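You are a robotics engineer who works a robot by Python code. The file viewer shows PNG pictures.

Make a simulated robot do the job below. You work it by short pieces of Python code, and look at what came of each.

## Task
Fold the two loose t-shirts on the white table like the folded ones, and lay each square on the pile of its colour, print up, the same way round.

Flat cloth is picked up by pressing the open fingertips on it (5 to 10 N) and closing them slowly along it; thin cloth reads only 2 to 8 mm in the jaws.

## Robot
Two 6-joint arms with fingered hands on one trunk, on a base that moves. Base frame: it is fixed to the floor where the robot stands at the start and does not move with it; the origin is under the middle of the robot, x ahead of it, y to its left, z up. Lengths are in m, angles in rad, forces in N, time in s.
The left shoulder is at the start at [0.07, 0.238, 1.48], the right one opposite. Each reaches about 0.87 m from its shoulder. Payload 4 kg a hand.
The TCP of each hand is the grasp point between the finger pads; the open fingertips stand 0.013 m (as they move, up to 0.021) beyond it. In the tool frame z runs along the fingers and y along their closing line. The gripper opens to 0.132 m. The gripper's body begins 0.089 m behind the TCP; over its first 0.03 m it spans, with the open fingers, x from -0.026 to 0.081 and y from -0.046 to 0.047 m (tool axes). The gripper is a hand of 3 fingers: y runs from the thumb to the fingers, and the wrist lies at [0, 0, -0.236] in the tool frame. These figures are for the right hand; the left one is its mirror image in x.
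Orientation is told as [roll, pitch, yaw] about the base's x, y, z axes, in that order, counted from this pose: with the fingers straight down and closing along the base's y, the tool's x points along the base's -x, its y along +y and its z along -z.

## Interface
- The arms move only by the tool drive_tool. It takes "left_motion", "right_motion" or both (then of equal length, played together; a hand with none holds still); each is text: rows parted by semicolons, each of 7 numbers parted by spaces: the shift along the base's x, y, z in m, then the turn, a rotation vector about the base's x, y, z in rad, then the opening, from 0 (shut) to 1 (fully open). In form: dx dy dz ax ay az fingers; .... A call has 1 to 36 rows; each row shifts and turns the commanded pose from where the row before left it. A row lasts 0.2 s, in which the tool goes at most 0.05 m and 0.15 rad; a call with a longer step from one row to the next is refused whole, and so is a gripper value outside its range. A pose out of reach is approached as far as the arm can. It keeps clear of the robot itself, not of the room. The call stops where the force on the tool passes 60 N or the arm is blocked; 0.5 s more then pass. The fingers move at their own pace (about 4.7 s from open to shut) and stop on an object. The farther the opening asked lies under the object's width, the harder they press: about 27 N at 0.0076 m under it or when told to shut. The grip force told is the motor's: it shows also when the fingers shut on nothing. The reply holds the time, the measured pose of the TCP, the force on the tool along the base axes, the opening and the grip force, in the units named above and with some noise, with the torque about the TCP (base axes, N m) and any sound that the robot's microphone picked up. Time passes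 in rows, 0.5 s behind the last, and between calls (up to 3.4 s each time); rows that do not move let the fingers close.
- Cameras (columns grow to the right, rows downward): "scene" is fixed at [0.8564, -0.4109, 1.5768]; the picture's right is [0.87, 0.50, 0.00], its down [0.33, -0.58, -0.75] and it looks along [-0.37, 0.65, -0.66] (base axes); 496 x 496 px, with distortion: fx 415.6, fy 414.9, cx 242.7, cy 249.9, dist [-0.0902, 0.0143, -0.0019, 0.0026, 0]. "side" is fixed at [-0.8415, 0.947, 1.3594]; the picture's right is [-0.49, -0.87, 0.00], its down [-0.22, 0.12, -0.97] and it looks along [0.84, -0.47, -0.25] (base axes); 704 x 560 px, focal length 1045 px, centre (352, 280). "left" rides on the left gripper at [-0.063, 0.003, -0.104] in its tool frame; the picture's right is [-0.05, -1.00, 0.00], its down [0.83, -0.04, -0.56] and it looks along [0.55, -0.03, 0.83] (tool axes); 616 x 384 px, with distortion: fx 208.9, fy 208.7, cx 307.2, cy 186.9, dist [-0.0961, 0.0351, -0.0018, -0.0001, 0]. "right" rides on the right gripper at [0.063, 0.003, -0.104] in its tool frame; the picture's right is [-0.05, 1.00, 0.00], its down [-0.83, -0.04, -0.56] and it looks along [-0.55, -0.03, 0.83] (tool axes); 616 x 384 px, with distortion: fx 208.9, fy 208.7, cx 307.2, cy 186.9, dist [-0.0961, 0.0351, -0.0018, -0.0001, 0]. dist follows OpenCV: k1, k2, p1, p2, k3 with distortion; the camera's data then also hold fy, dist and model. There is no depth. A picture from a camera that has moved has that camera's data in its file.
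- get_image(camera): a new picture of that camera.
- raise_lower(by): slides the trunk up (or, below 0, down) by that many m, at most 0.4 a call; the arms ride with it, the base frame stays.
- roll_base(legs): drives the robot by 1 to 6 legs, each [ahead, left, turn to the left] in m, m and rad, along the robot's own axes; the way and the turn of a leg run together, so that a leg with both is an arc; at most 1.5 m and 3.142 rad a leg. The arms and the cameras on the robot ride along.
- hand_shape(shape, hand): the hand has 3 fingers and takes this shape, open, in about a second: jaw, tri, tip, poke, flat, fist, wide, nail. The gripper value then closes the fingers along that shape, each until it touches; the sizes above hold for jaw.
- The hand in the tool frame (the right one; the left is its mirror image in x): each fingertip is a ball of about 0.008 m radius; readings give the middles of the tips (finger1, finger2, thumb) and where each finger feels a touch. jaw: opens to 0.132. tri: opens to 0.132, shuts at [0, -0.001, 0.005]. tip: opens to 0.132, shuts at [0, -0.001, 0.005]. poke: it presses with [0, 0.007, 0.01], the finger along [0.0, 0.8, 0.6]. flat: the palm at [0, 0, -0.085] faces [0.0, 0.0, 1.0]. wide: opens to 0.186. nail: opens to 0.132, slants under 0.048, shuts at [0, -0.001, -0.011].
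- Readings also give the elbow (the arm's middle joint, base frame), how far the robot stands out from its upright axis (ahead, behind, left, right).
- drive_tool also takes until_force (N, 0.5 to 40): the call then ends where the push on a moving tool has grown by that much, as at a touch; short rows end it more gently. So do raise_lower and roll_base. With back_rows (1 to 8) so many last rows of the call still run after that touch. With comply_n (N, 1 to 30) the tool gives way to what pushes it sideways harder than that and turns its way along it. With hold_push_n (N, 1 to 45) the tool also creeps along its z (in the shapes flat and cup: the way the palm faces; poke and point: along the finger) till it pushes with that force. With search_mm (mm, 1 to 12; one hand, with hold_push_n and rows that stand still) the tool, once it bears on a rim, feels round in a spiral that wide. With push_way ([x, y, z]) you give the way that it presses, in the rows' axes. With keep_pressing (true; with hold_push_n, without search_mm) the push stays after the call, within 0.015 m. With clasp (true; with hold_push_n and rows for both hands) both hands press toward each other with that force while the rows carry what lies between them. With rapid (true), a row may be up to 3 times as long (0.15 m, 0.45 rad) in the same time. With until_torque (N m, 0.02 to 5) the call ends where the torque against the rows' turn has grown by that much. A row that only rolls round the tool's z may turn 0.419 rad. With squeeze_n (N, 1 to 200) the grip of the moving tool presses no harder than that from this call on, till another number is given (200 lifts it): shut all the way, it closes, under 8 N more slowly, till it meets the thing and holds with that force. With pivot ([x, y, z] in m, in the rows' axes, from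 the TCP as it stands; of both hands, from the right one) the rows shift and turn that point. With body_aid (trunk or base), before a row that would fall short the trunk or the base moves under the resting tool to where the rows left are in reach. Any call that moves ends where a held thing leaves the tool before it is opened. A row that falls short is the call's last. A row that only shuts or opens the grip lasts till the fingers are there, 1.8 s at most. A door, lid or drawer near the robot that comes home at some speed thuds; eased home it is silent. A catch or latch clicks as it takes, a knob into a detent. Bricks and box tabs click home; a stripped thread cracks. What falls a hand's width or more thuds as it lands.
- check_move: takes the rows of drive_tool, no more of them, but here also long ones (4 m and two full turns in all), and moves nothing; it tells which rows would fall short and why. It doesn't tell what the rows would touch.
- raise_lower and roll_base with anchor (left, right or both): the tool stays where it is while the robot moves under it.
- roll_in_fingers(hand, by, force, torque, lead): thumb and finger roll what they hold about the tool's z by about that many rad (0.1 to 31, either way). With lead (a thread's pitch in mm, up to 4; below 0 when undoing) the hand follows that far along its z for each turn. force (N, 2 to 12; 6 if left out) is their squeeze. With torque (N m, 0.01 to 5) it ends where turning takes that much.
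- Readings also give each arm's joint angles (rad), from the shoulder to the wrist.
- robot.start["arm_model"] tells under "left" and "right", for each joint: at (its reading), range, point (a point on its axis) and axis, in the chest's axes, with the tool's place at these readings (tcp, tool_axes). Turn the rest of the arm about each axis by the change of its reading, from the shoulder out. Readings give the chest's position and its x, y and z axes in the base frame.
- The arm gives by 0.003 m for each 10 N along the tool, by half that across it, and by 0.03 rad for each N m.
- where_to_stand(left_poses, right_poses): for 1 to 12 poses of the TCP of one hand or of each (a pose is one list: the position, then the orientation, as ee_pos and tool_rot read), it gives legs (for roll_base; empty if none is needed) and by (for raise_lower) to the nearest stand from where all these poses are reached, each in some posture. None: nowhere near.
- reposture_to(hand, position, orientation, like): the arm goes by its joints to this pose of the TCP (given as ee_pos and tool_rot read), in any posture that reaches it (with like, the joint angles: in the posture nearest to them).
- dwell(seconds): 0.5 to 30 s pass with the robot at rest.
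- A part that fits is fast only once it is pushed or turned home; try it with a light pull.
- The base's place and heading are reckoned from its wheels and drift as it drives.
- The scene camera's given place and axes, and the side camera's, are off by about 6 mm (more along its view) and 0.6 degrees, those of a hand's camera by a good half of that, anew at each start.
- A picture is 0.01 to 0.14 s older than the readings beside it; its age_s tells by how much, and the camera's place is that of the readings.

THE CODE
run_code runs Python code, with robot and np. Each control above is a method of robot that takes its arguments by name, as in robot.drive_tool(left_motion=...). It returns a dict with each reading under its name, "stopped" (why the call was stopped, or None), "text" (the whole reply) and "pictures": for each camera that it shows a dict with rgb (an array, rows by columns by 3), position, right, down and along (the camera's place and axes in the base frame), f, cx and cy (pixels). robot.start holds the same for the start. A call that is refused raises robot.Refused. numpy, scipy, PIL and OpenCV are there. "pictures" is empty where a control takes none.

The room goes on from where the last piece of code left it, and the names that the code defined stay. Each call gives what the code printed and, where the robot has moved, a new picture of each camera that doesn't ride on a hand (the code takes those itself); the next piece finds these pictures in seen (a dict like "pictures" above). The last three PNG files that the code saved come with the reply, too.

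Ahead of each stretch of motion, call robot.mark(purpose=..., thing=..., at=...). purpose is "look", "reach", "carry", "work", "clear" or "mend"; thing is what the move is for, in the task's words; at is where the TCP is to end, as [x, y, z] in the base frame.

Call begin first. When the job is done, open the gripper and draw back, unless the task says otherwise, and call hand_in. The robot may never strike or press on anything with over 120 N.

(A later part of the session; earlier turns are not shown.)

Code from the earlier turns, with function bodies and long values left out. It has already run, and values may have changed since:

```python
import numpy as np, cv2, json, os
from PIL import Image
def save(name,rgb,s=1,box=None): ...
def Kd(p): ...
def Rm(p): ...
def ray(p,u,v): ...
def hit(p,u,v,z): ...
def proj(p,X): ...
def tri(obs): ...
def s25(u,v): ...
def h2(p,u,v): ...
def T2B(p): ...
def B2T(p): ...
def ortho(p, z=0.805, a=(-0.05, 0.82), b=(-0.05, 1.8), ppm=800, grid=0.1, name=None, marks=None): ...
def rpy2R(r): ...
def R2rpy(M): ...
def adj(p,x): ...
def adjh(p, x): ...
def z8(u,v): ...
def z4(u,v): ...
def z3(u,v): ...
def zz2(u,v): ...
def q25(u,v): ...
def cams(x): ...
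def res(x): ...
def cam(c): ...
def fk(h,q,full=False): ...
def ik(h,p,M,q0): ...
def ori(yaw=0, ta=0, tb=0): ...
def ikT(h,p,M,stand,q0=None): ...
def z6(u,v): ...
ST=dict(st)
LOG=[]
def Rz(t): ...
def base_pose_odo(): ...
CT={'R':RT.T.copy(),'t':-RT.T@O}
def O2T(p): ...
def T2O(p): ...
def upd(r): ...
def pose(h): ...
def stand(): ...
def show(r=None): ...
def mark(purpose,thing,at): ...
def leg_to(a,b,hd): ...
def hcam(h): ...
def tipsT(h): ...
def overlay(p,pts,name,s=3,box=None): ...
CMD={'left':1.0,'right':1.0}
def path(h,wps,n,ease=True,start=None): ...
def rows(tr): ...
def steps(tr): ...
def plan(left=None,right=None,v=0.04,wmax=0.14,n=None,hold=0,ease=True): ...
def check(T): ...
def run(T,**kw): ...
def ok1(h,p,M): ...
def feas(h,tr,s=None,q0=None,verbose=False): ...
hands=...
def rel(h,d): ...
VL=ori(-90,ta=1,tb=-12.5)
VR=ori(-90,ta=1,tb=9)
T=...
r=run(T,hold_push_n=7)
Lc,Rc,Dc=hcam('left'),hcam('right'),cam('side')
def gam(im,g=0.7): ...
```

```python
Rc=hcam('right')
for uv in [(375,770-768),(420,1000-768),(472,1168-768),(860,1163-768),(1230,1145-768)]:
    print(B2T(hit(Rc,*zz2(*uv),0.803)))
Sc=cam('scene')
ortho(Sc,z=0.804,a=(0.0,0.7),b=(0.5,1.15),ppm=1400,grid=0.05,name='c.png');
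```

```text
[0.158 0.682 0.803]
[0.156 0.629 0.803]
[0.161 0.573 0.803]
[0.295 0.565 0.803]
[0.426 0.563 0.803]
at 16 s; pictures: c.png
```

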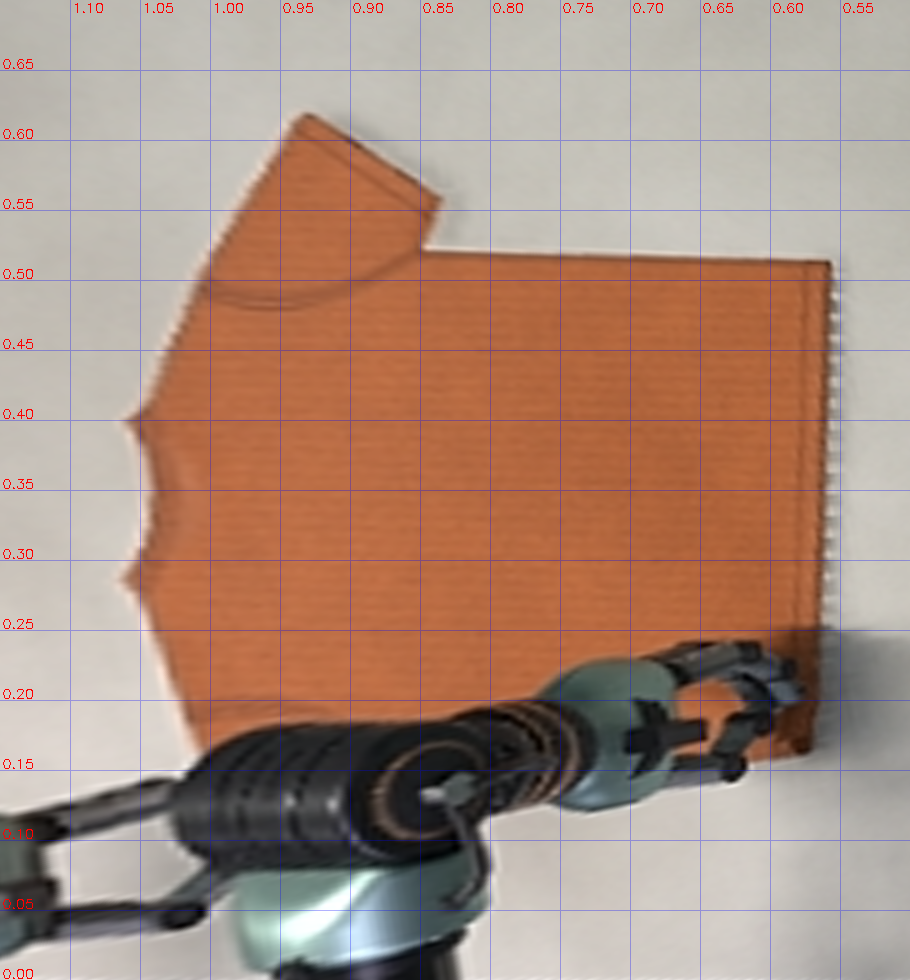

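```python
mark('mend','orange t-shirt',[0.19,0.594,0.818])
VR=ori(-90,ta=3.5,tb=9)
T=plan(right=[([0.203,0.593,0.829],None,0.003,1),([0.191,0.595,0.832],VR,0.034,4),([0.191,0.595,0.832],VR,0.034,2),([0.191,0.595,0.821],VR,0.034,2)],n=10,ease=False)
r=run(T)
T=plan(right=[(None,None,None)],n=5)
r=run(T,hold_push_n=8)
def cop(h):
    F=CT['R']@np.array(ST[h+'_ft_force']);M=CT['R']@np.array(ST[h+'_moment'])
    print(h,'centre of pressure (da,db)',np.round([-M[1]/F[2],M[0]/F[2]],4) if abs(F[2])>1 else None)
cop('right');print(tipsT('right'))
hands(s=2)
```

```text
left [0.11  0.938 0.816] rpy [  1. -12. -90.] w 0.0024 gf 0.4 F [ 0.061 -0.128  7.   ]
right [0.191 0.596 0.819] rpy [  3.   9. -90.] w 0.0338 gf 0.1 F [-0.316  0.006  0.3  ]
stand [-0.16   0.762  0.797  1.35 ] t 18.8
left [0.11  0.938 0.816] rpy [  1. -12. -90.] w 0.0033 gf 0.5 F [ 0.848 -0.302  6.9  ]
right [0.192 0.597 0.816] rpy [  3.   9. -90.] w 0.0349 gf 0.0 F [-1.688 -0.567  8.3  ]
stand [-0.16   0.762  0.797  1.35 ] t 20.1
right centre of pressure (da,db) [-0.016  0.001]
[[0.216 0.609 0.815]
 [0.216 0.585 0.81 ]
 [0.166 0.598 0.811]]
at 20 s; pictures: scene, side, h.png
```

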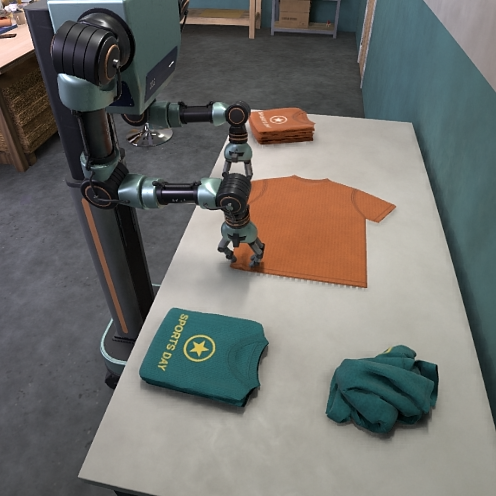

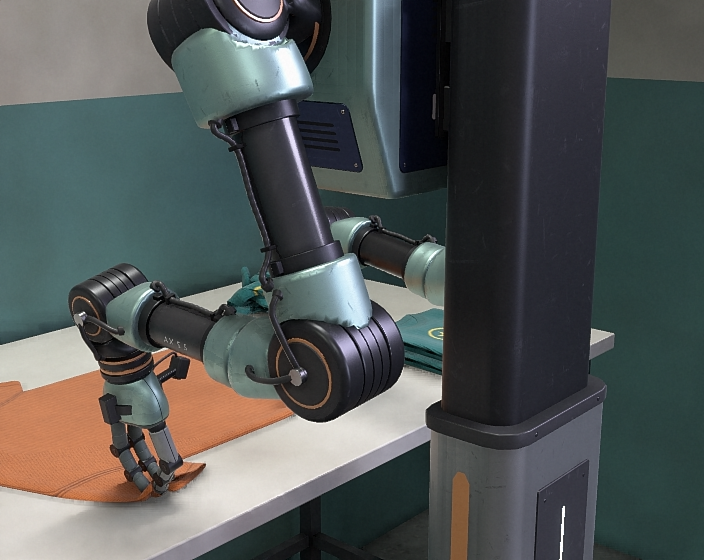

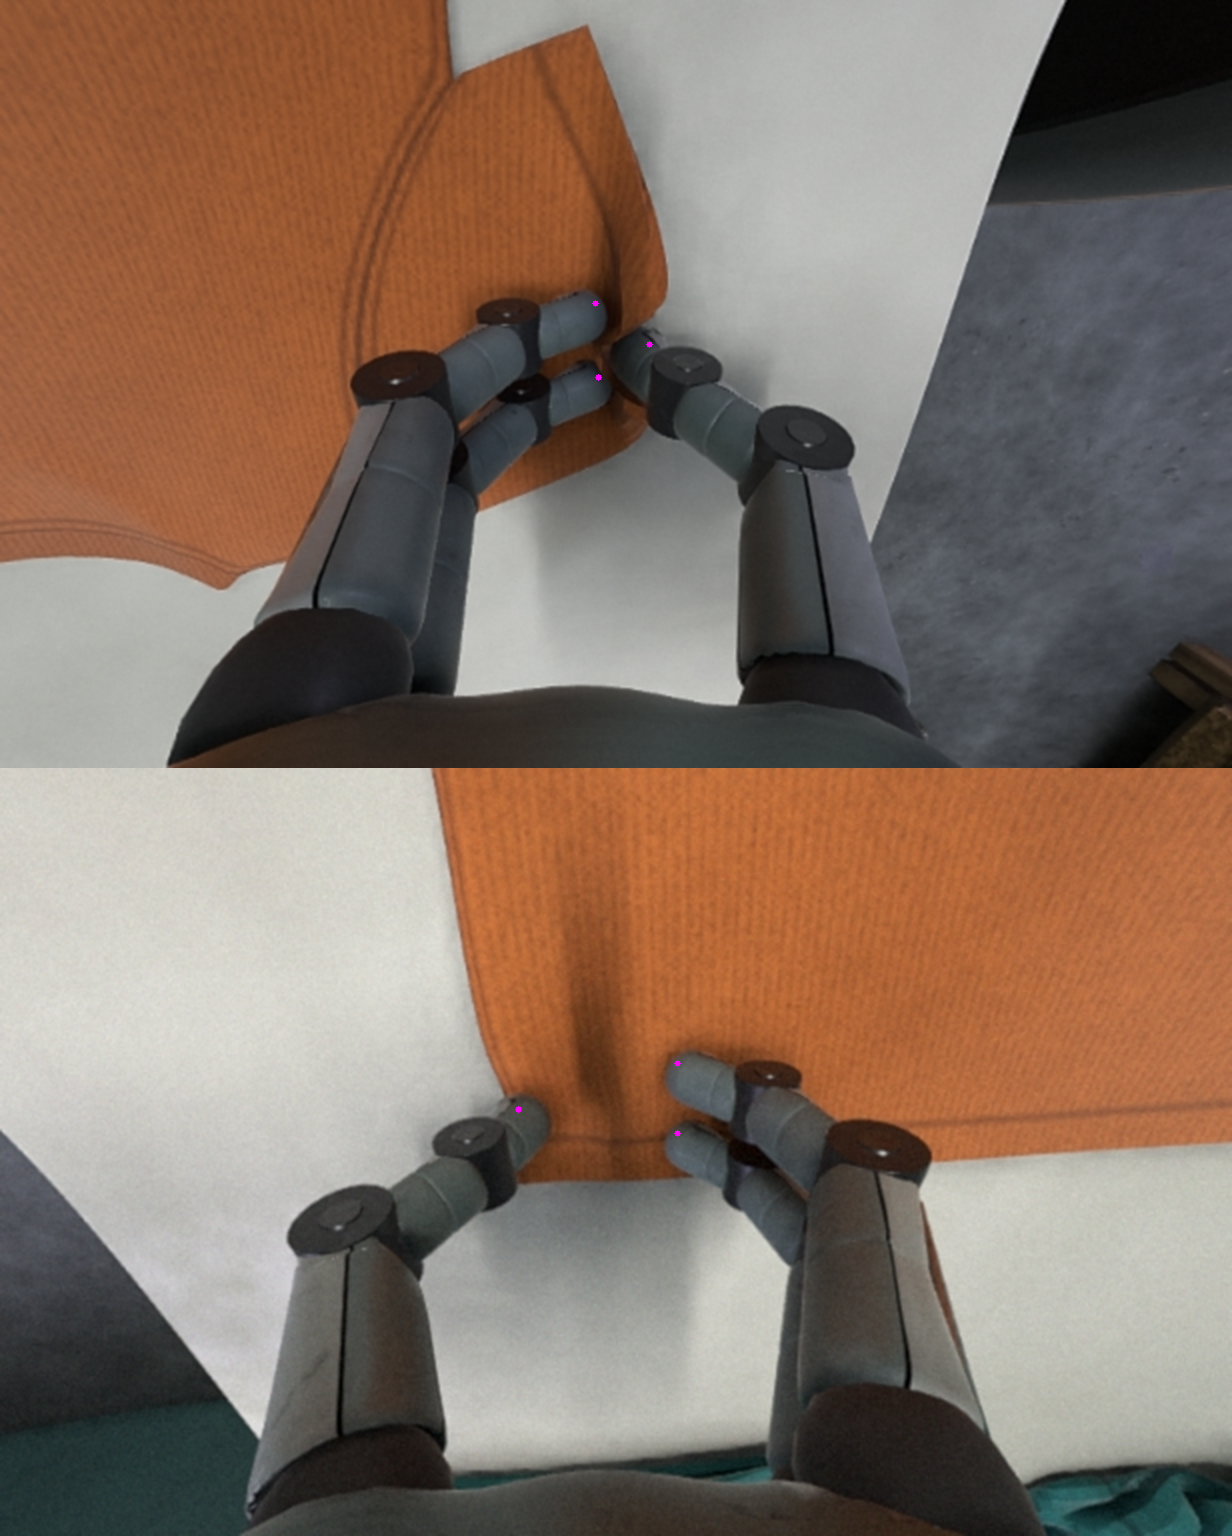

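```python
T=plan(right=[(rel('right',[0.016,0,0]),None,0)],n=8,ease=False,hold=4)
r=run(T,hold_push_n=8)
CMD['left']=0
T=plan(left=[(None,None,0)],right=[(None,None,0)],n=2)
r=run(T)
print(ST['left_fingertips'],ST['right_fingertips'])
hands(s=2)
```

```text
left [0.11  0.938 0.816] rpy [  1. -12. -90.] w 0.0032 gf 0.4 F [ 0.653 -0.551  6.5  ]
right [0.208 0.598 0.814] rpy [  3.   9. -90.] w 0.0112 gf 26.6 F [-1.681 -0.25   8.4  ]
stand [-0.16   0.762  0.797  1.35 ] t 23.0
left [0.11  0.938 0.816] rpy [  1. -12. -90.] w 0.0019 gf 27.4 F [ 0.781 -0.49   5.2  ]
right [0.208 0.598 0.814] rpy [  3.   9. -90.] w 0.0112 gf 27.3 F [-1.931 -0.056  8.7  ]
stand [-0.16   0.762  0.797  1.35 ] t 23.8
[[-0.0125, 0.0044, 0.0029], [0.0112, 0.0049, 0.0032], [-0.0001, -0.0055, 0.0015]] [[0.0122, 0.0074, 0.0034], [-0.0123, 0.0083, 0.0023], [0.0003, -0.0061, -0.0003]]
at 24 s; pictures: scene, side, h.png
```

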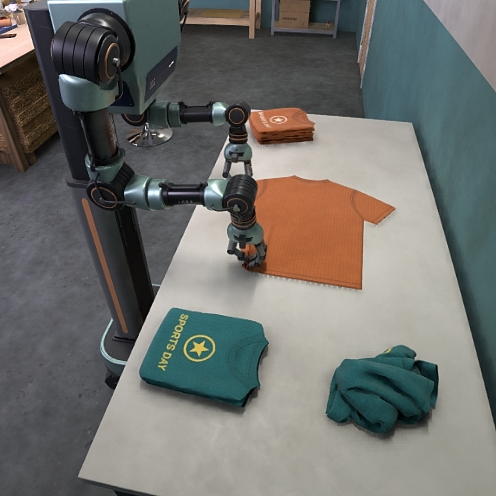

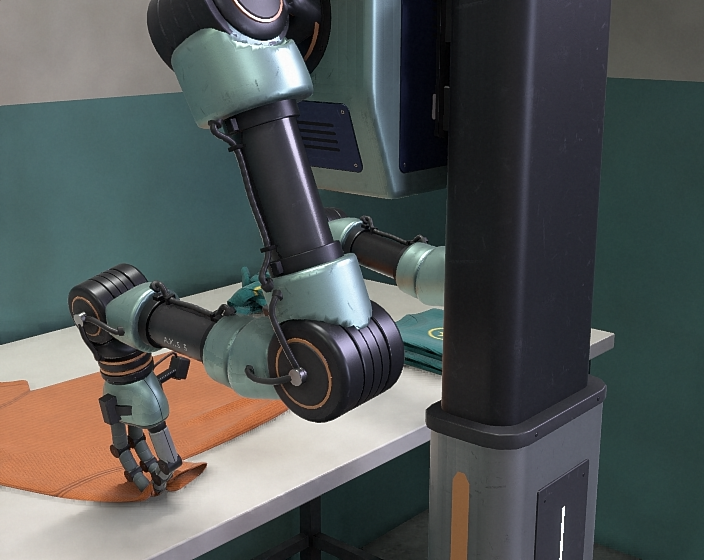

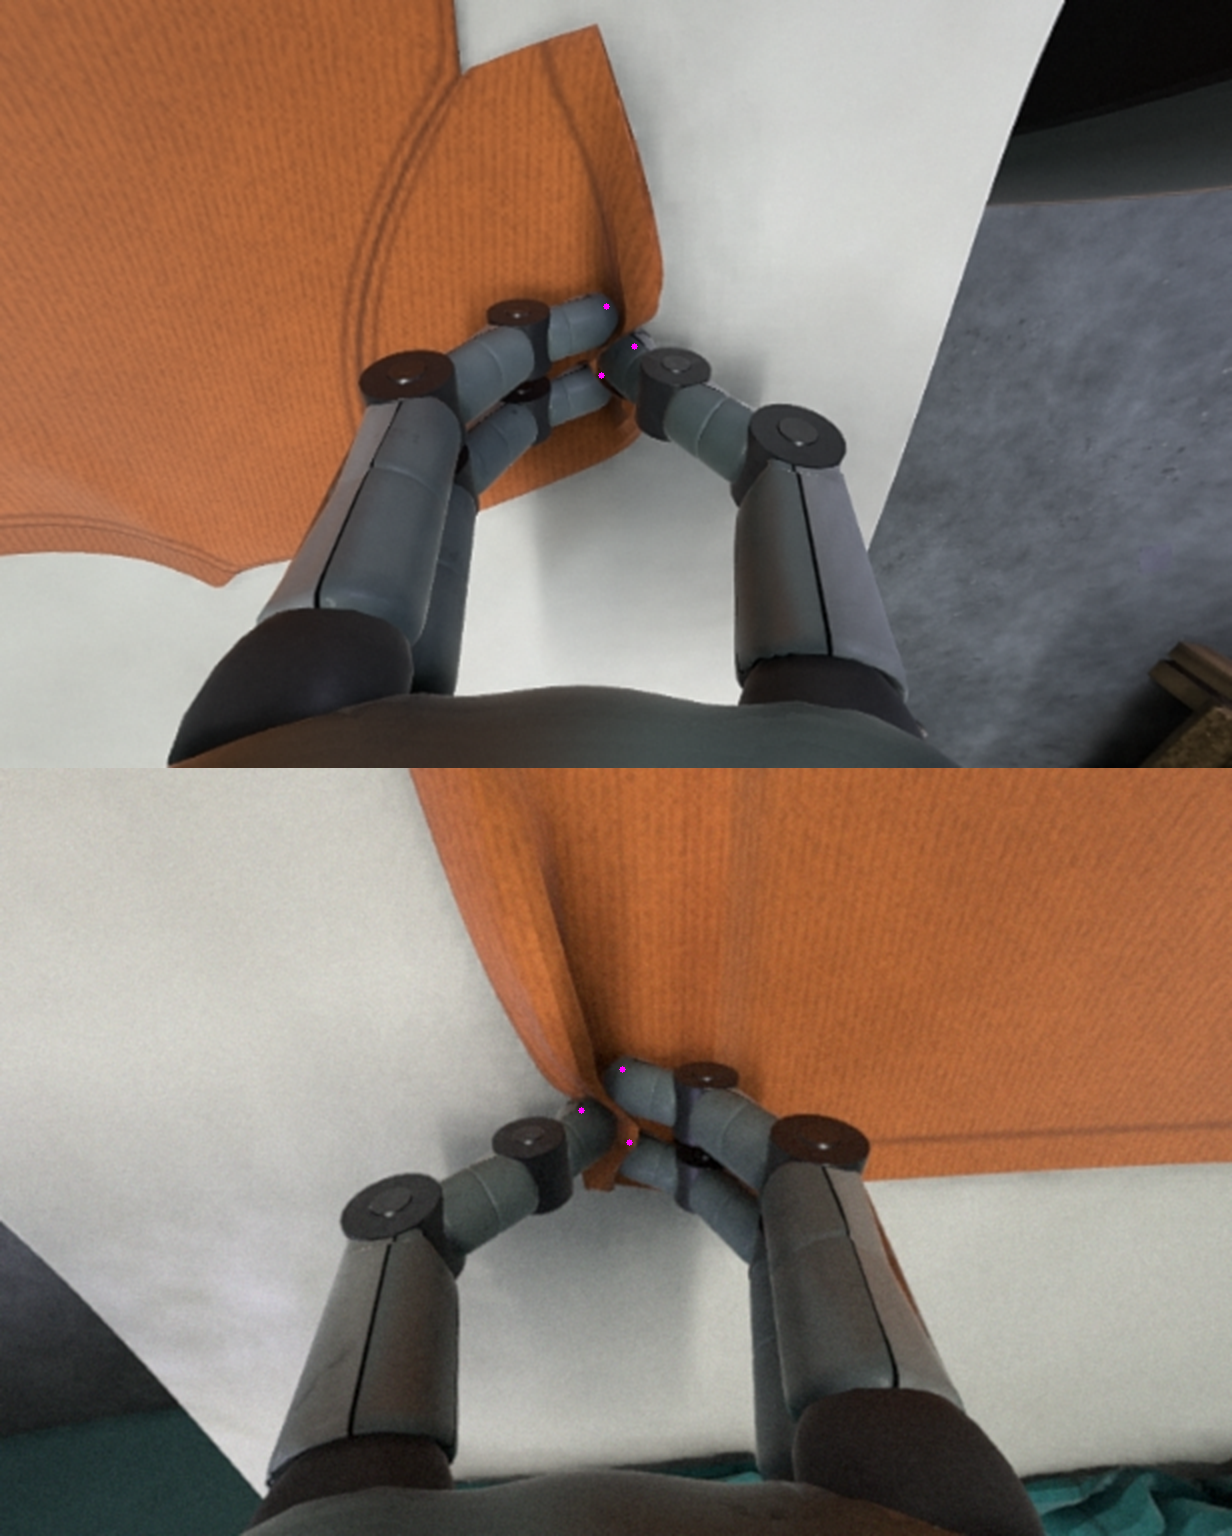

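```python
Sc=cam('scene')
ortho(Sc,z=0.804,a=(0.0,0.7),b=(0.5,1.15),ppm=1400,grid=0.05,name='c.png');
Lc=hcam('left');Rc=hcam('right')
ortho(Lc,z=0.804,a=(0.0,0.45),b=(0.75,1.15),ppm=2000,grid=0.05,name='a.png');
ortho(Rc,z=0.804,a=(0.1,0.55),b=(0.5,0.8),ppm=2000,grid=0.05,name='b.png');
```

```text
at 24 s; pictures: c.png, a.png, b.png
```

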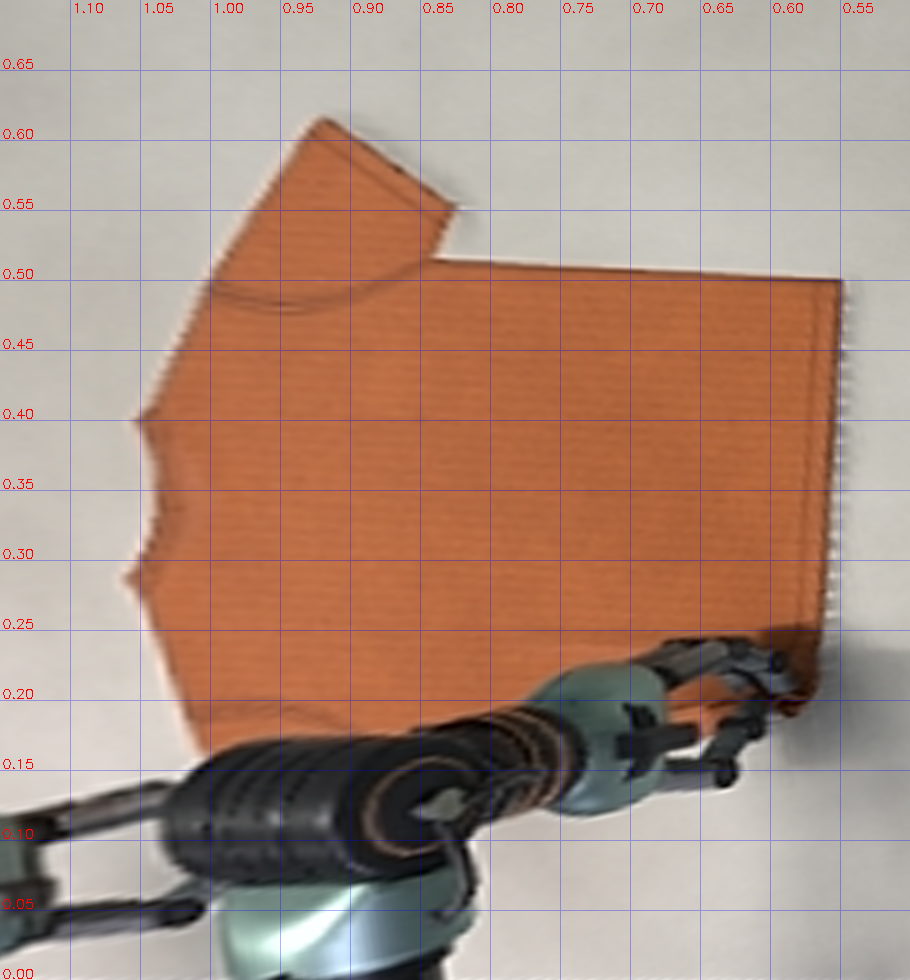

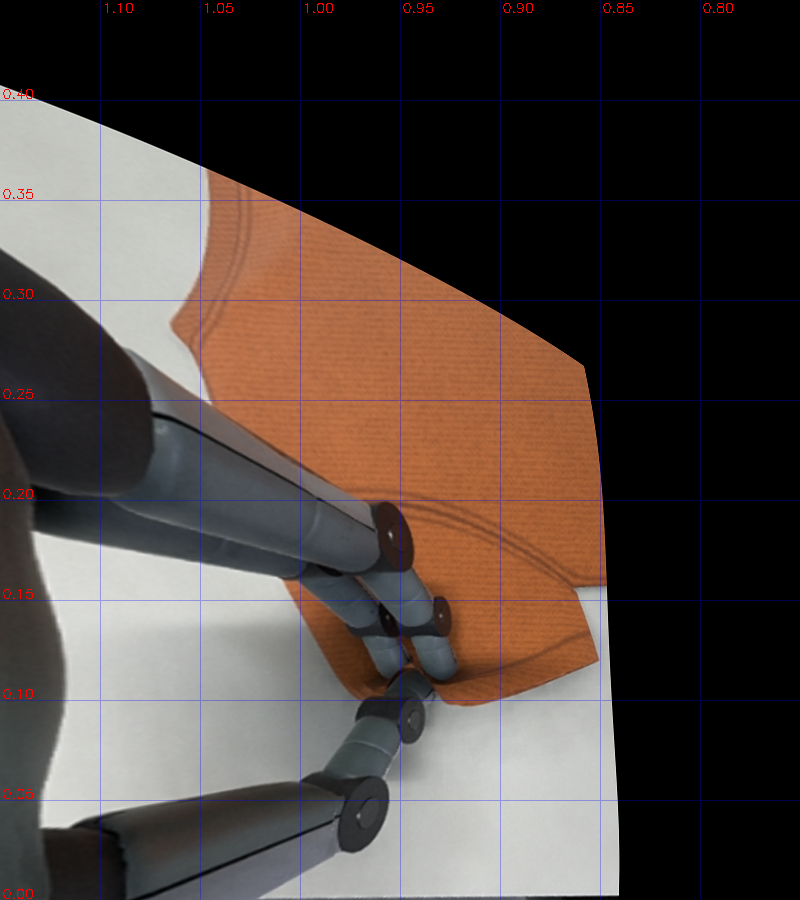

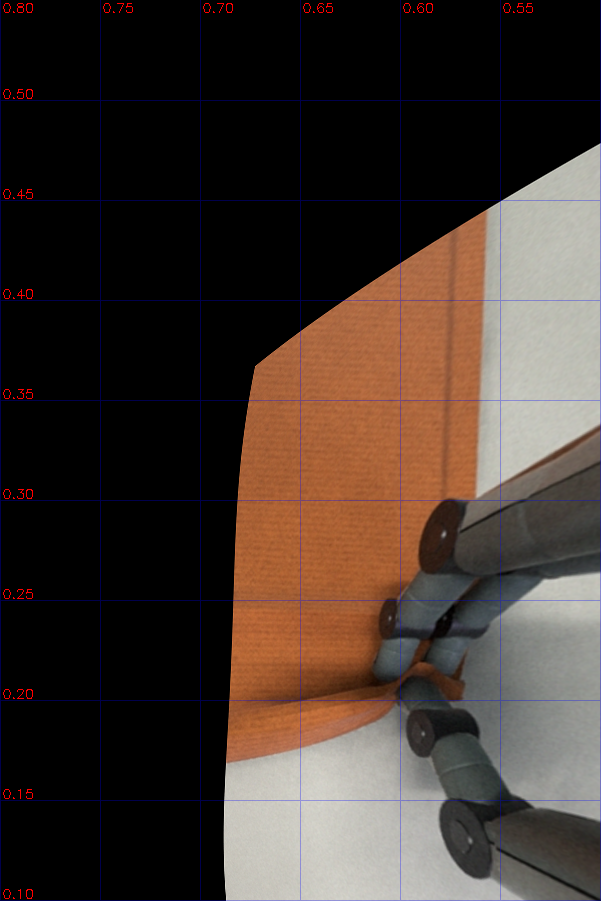

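```python
mark('work','orange t-shirt',[0.368,0.926,0.83])
T=plan(left=[([0.125,0.937,0.865],ori(-90,6,-14),0,1),([0.18,0.934,0.905],ori(-90,10,-14),0,1),([0.25,0.931,0.915],ori(-90,8,-12),0,1),([0.32,0.928,0.888],ori(-90,0,-11),0,1),([0.366,0.926,0.838],ori(-90,-12,-10),0,1)],
       right=[([0.208,0.598,0.835],ori(-90,3,9),0,1),([0.215,0.598,0.848],ori(-90,0,9),0,1),([0.23,0.597,0.853],ori(-90,-5,9),0,1),([0.248,0.596,0.846],ori(-90,-10,9),0,1),([0.262,0.595,0.832],ori(-90,-15,9),0,1)],n=18)
for h in T: feas(h,T[h])
r=check(T)
if 'fall short' not in r['text']:
    r=run(T);hands(s=2)
```

```text
left max err 0.000  body margin 0.037  wrist margin 0.08  elbow min 1.01  elbow z min 1.03
right max err 0.000  body margin 0.005  wrist margin 0.03  elbow min 1.50  elbow z min 1.03
18 rows: every row is in reach
left fingertips at the last pose, as now bent (base frame): [[0.511, 0.651, 0.834], [0.503, 0.673, 0.83], [0.497, 0.659, 0.835]]
right fingertips at the last pose, as now bent (base frame): [[0.518, 0.328, 0.826], [0.527, 0.306, 0.823], [0.511, 0.312, 0.83]]
left [0.366 0.925 0.836] rpy [-12. -10. -89.] w 0.0018 gf 27.4 F [-0.101 -0.283 -0.3  ]
right [0.262 0.595 0.829] rpy [-15.   9. -91.] w 0.0079 gf 27.1 F [0.006 0.316 0.3  ]
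stand [-0.16   0.762  0.797  1.35 ] t 28.0
at 28 s; pictures: scene, side, h.png
```

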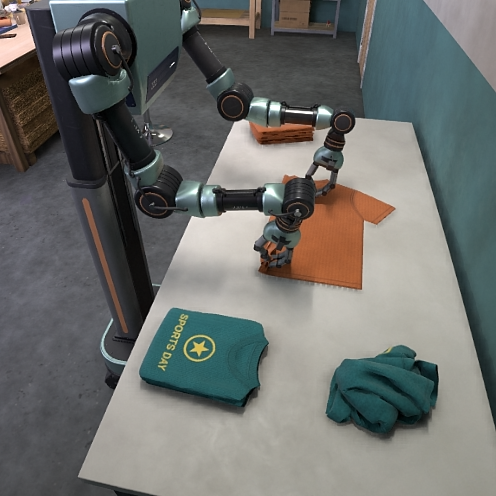

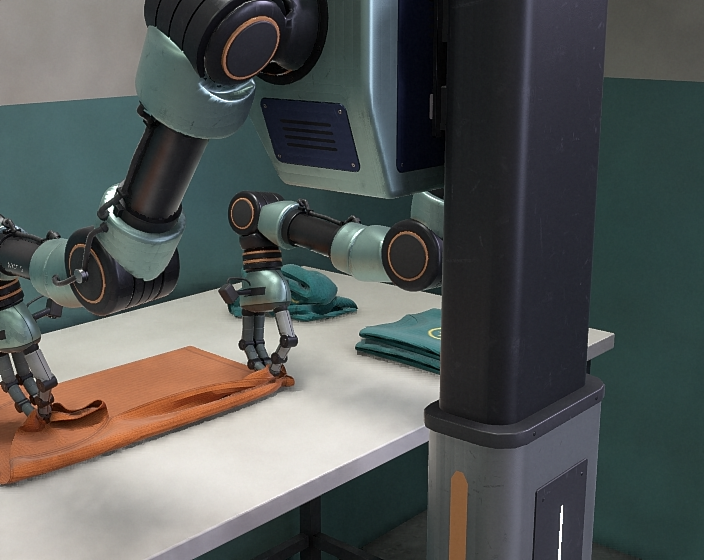

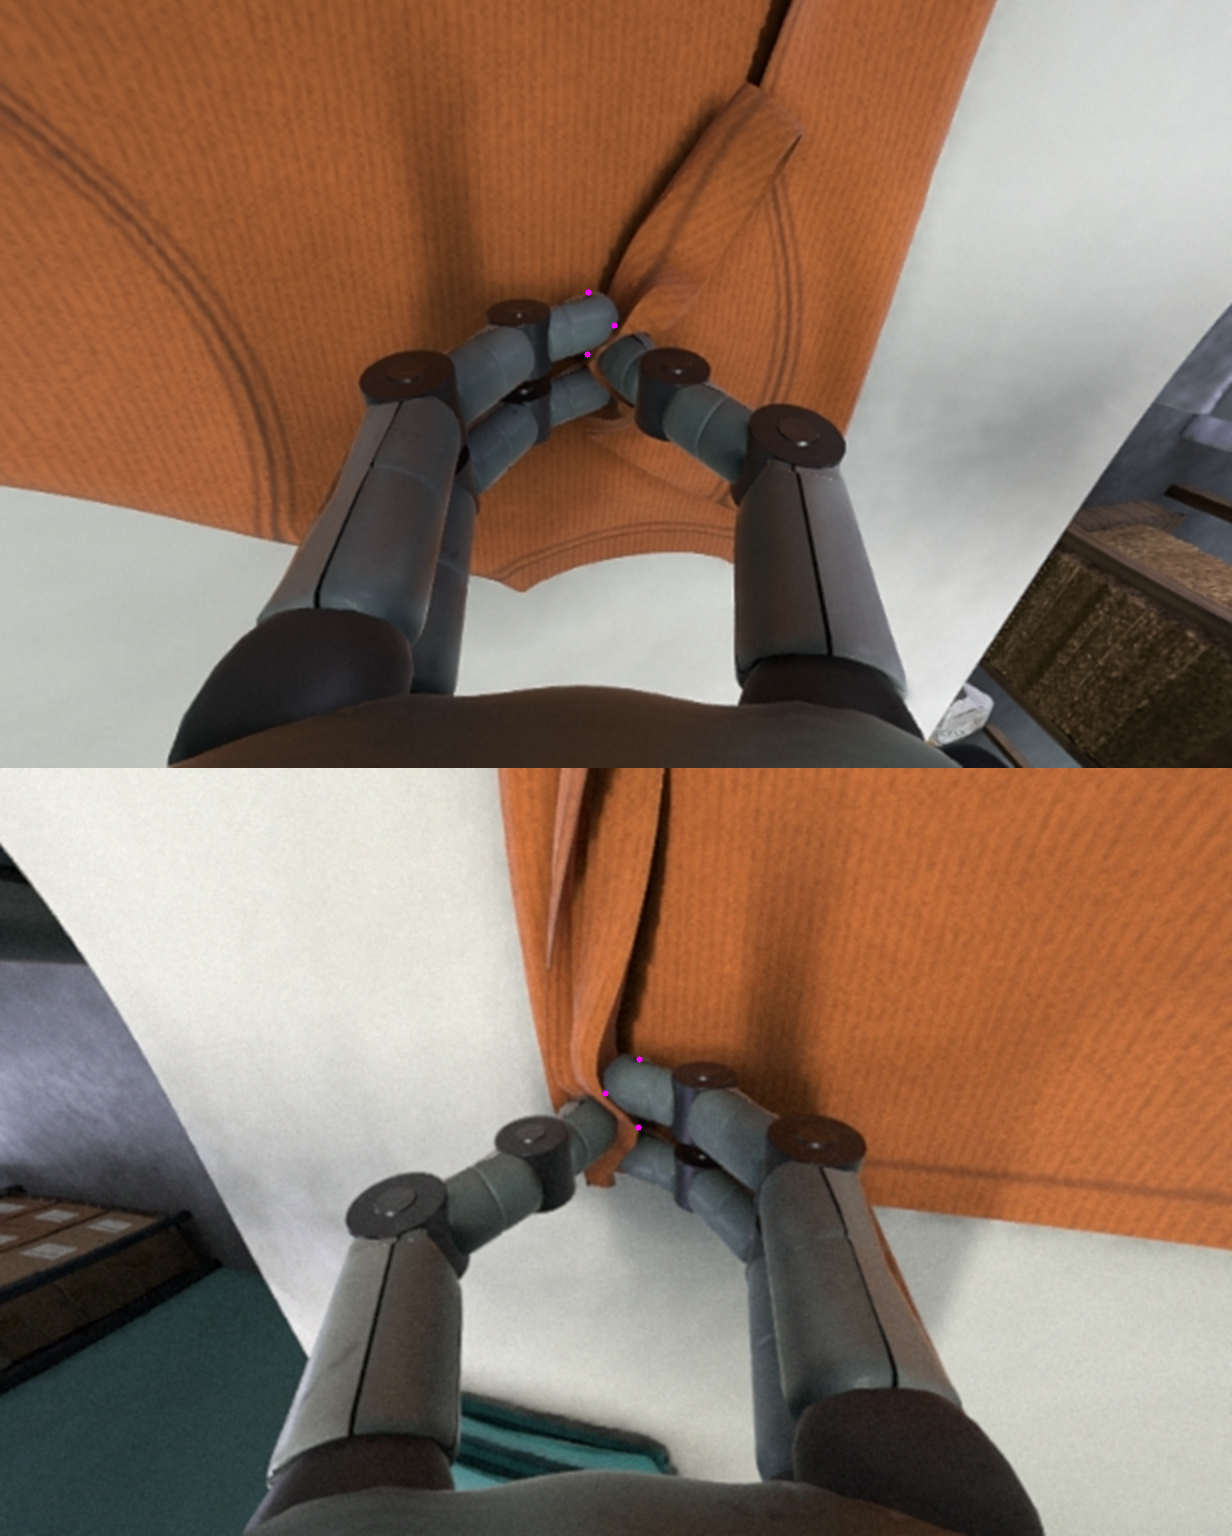

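```python
Lc=hcam('left');Rc=hcam('right');Dc=cam('side')
i1=ortho(Lc,z=0.808,a=(0.15,0.45),b=(0.78,1.1),ppm=2000,grid=0.05)
i2=ortho(Rc,z=0.808,a=(0.15,0.45),b=(0.52,0.78),ppm=2000,grid=0.05)
Image.fromarray(np.hstack([i1,i2])).save('a.png')
save('b.png',gam(Dc['rgb'],0.9),4,(0,330,320,500))
ortho(Dc,z=0.806,a=(0.1,0.6),b=(0.5,1.1),ppm=1600,grid=0.05,name='c.png');
```

```text
at 28 s; pictures: a.png, b.png, c.png
```

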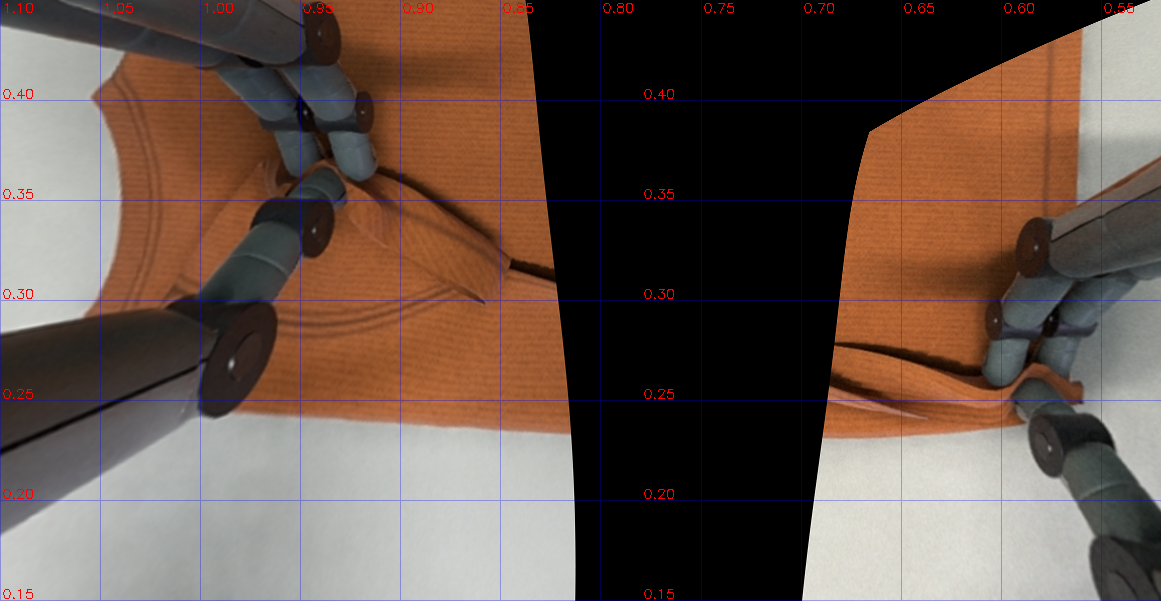

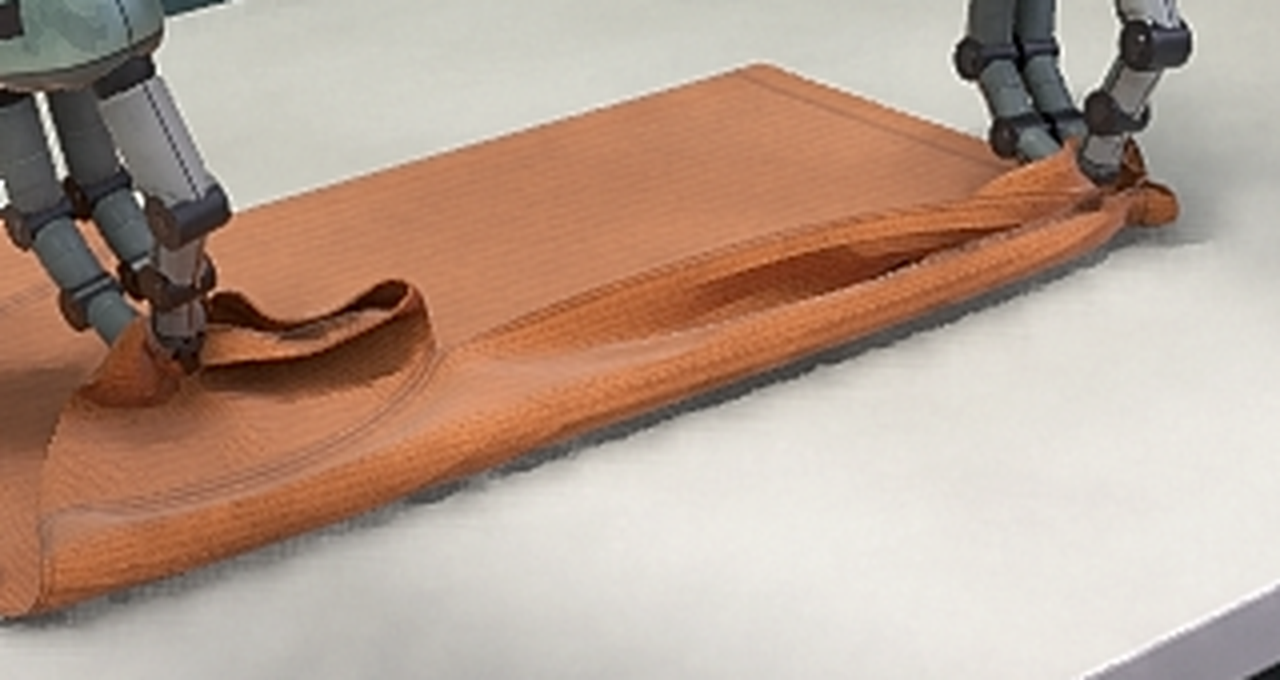

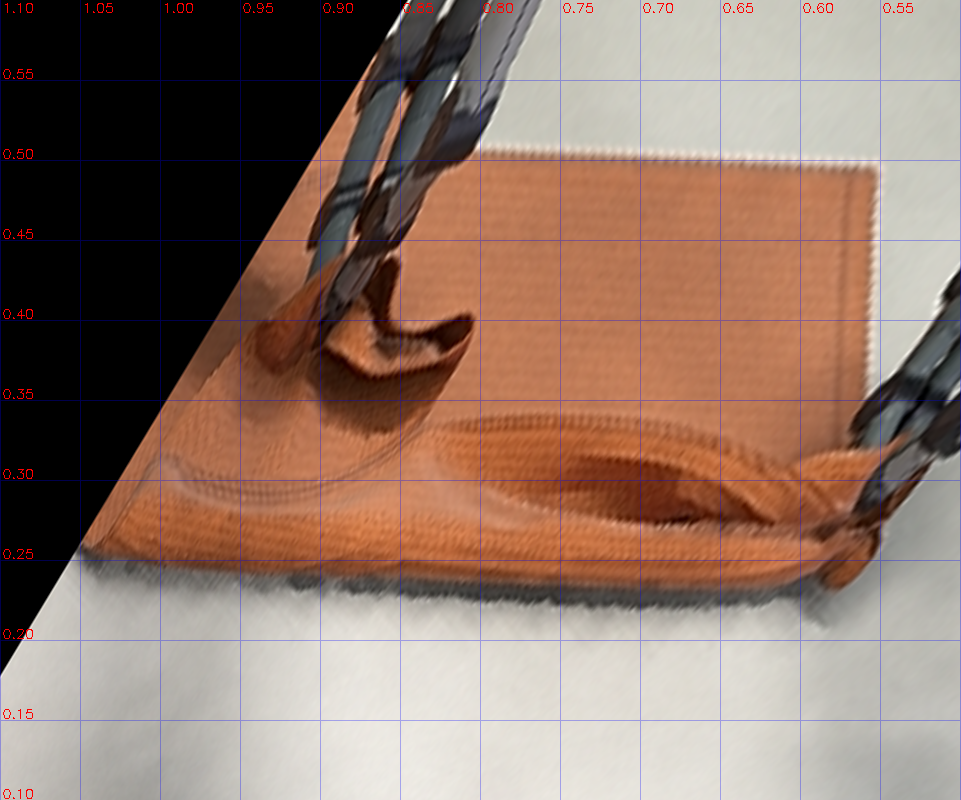

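```python
mark('clear','orange t-shirt',[0.375,0.925,0.85])
T=plan(left=[(rel('left',[0.006,0,0.008]),None,0.05)],right=[(rel('right',[0.006,0,0.010]),None,0.05)],n=9,ease=False)
r=run(T);hands(s=2)
save('b.png',gam(cam('side')['rgb'],0.9),4,(0,330,320,500))
```

```text
left [0.372 0.925 0.843] rpy [-12. -10. -89.] w 0.0484 gf 0.1 F [-0.168 -0.471 -0.3  ]
right [0.268 0.595 0.839] rpy [-15.   9. -91.] w 0.0499 gf 0.0 F [-0.222 -0.027  0.1  ]
stand [-0.16   0.762  0.797  1.35 ] t 31.0
at 31 s; pictures: scene, side, h.png, b.png
```

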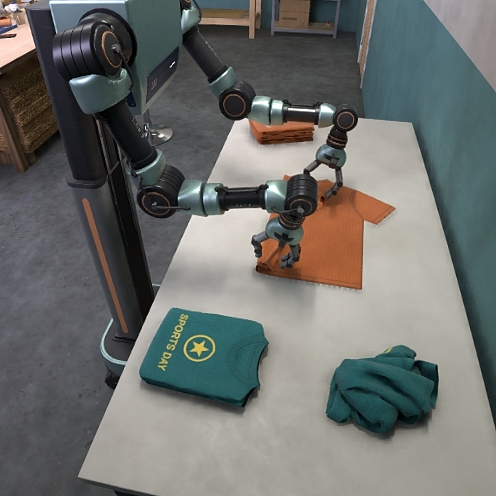

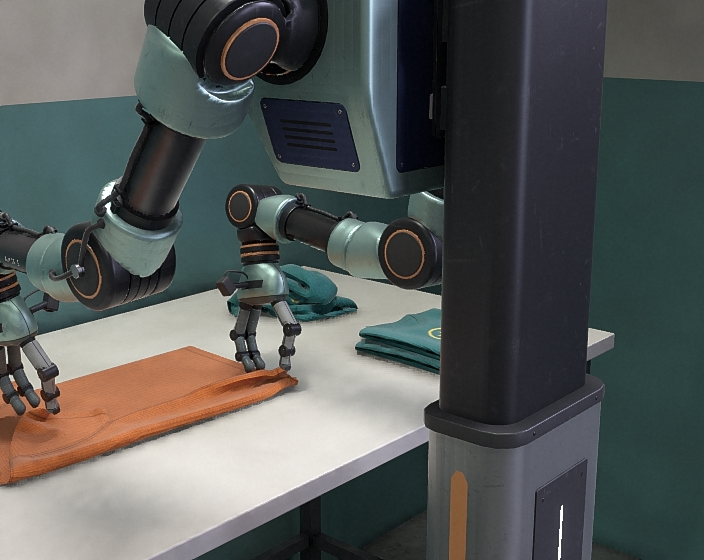

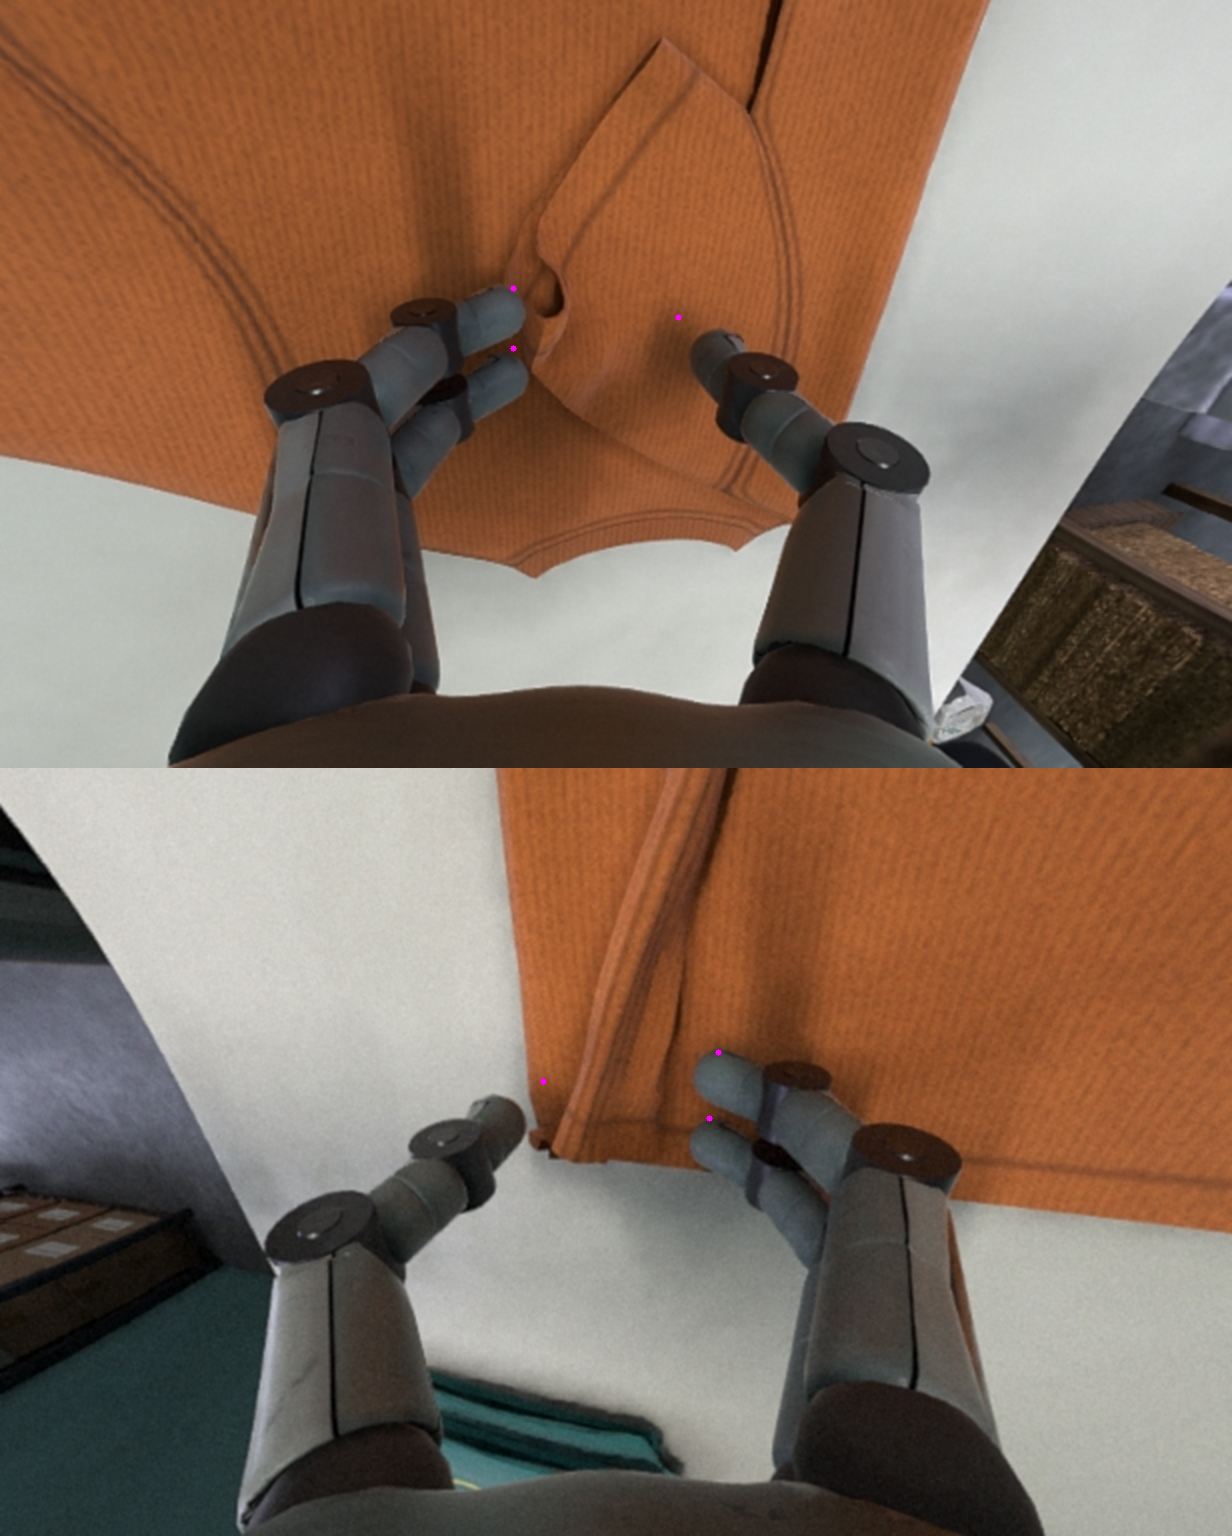

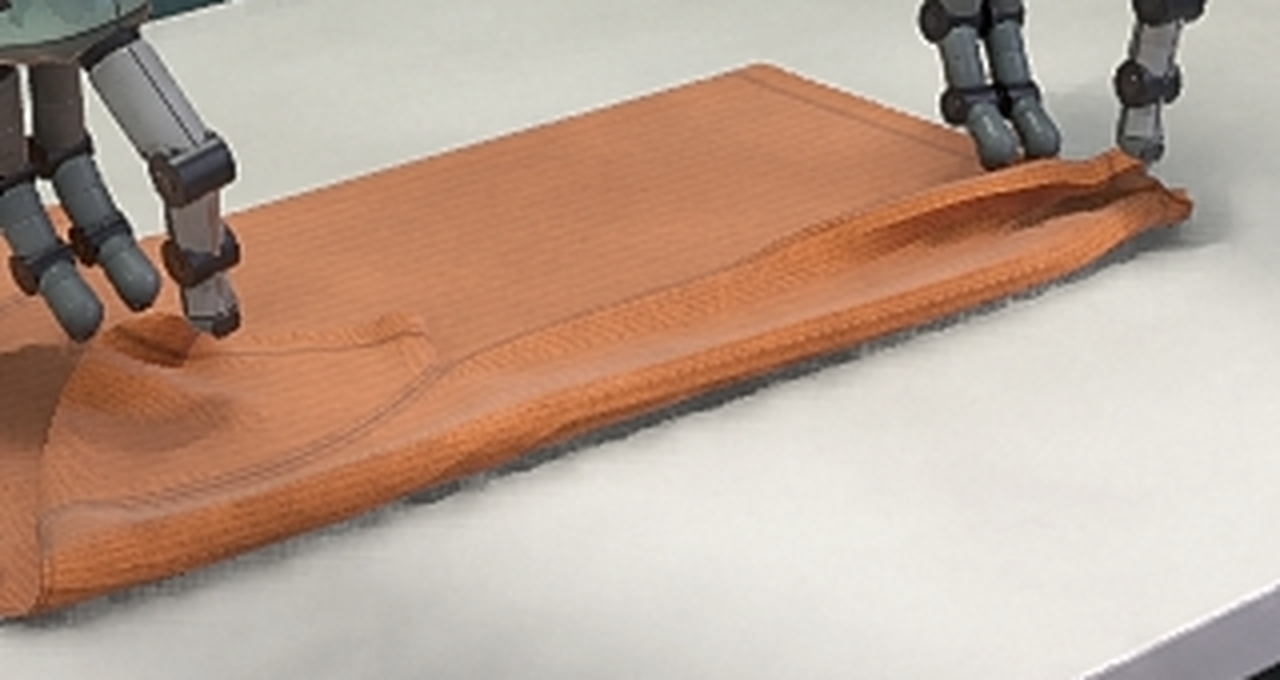

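```python
Rc=hcam('right');Dc=cam('side');Sc=cam('scene')
def zb(u,v,box,s): return (box[0]+(u+.5)/s-.5,box[1]+(v+.5)/s-.5)
X,e=tri([(Rc,*zz2(560,1152-768)),(Dc,*zb(1143,165,(0,330),4))]);print(B2T(X),e)
X,e=tri([(Rc,*zz2(533,1135-768)),(Dc,*zb(1188,200,(0,330),4))]);print(B2T(X),e)
print(tipsT('right'))
save('a.png',gam(Sc['rgb'],0.8),10,(240,230,330,300))
save('b.png',gam(Dc['rgb'],0.8),10,(200,340,310,410))
save('c.png',gam(Rc['rgb'],0.8),5,(220,0,400,220))
```

```text
[0.247 0.576 0.825] [0.0002, 0.0002]
[0.229 0.573 0.813] [0.0024, 0.0024]
[[0.299 0.608 0.827]
 [0.297 0.583 0.823]
 [0.234 0.595 0.843]]
at 31 s; pictures: a.png, b.png, c.png
```

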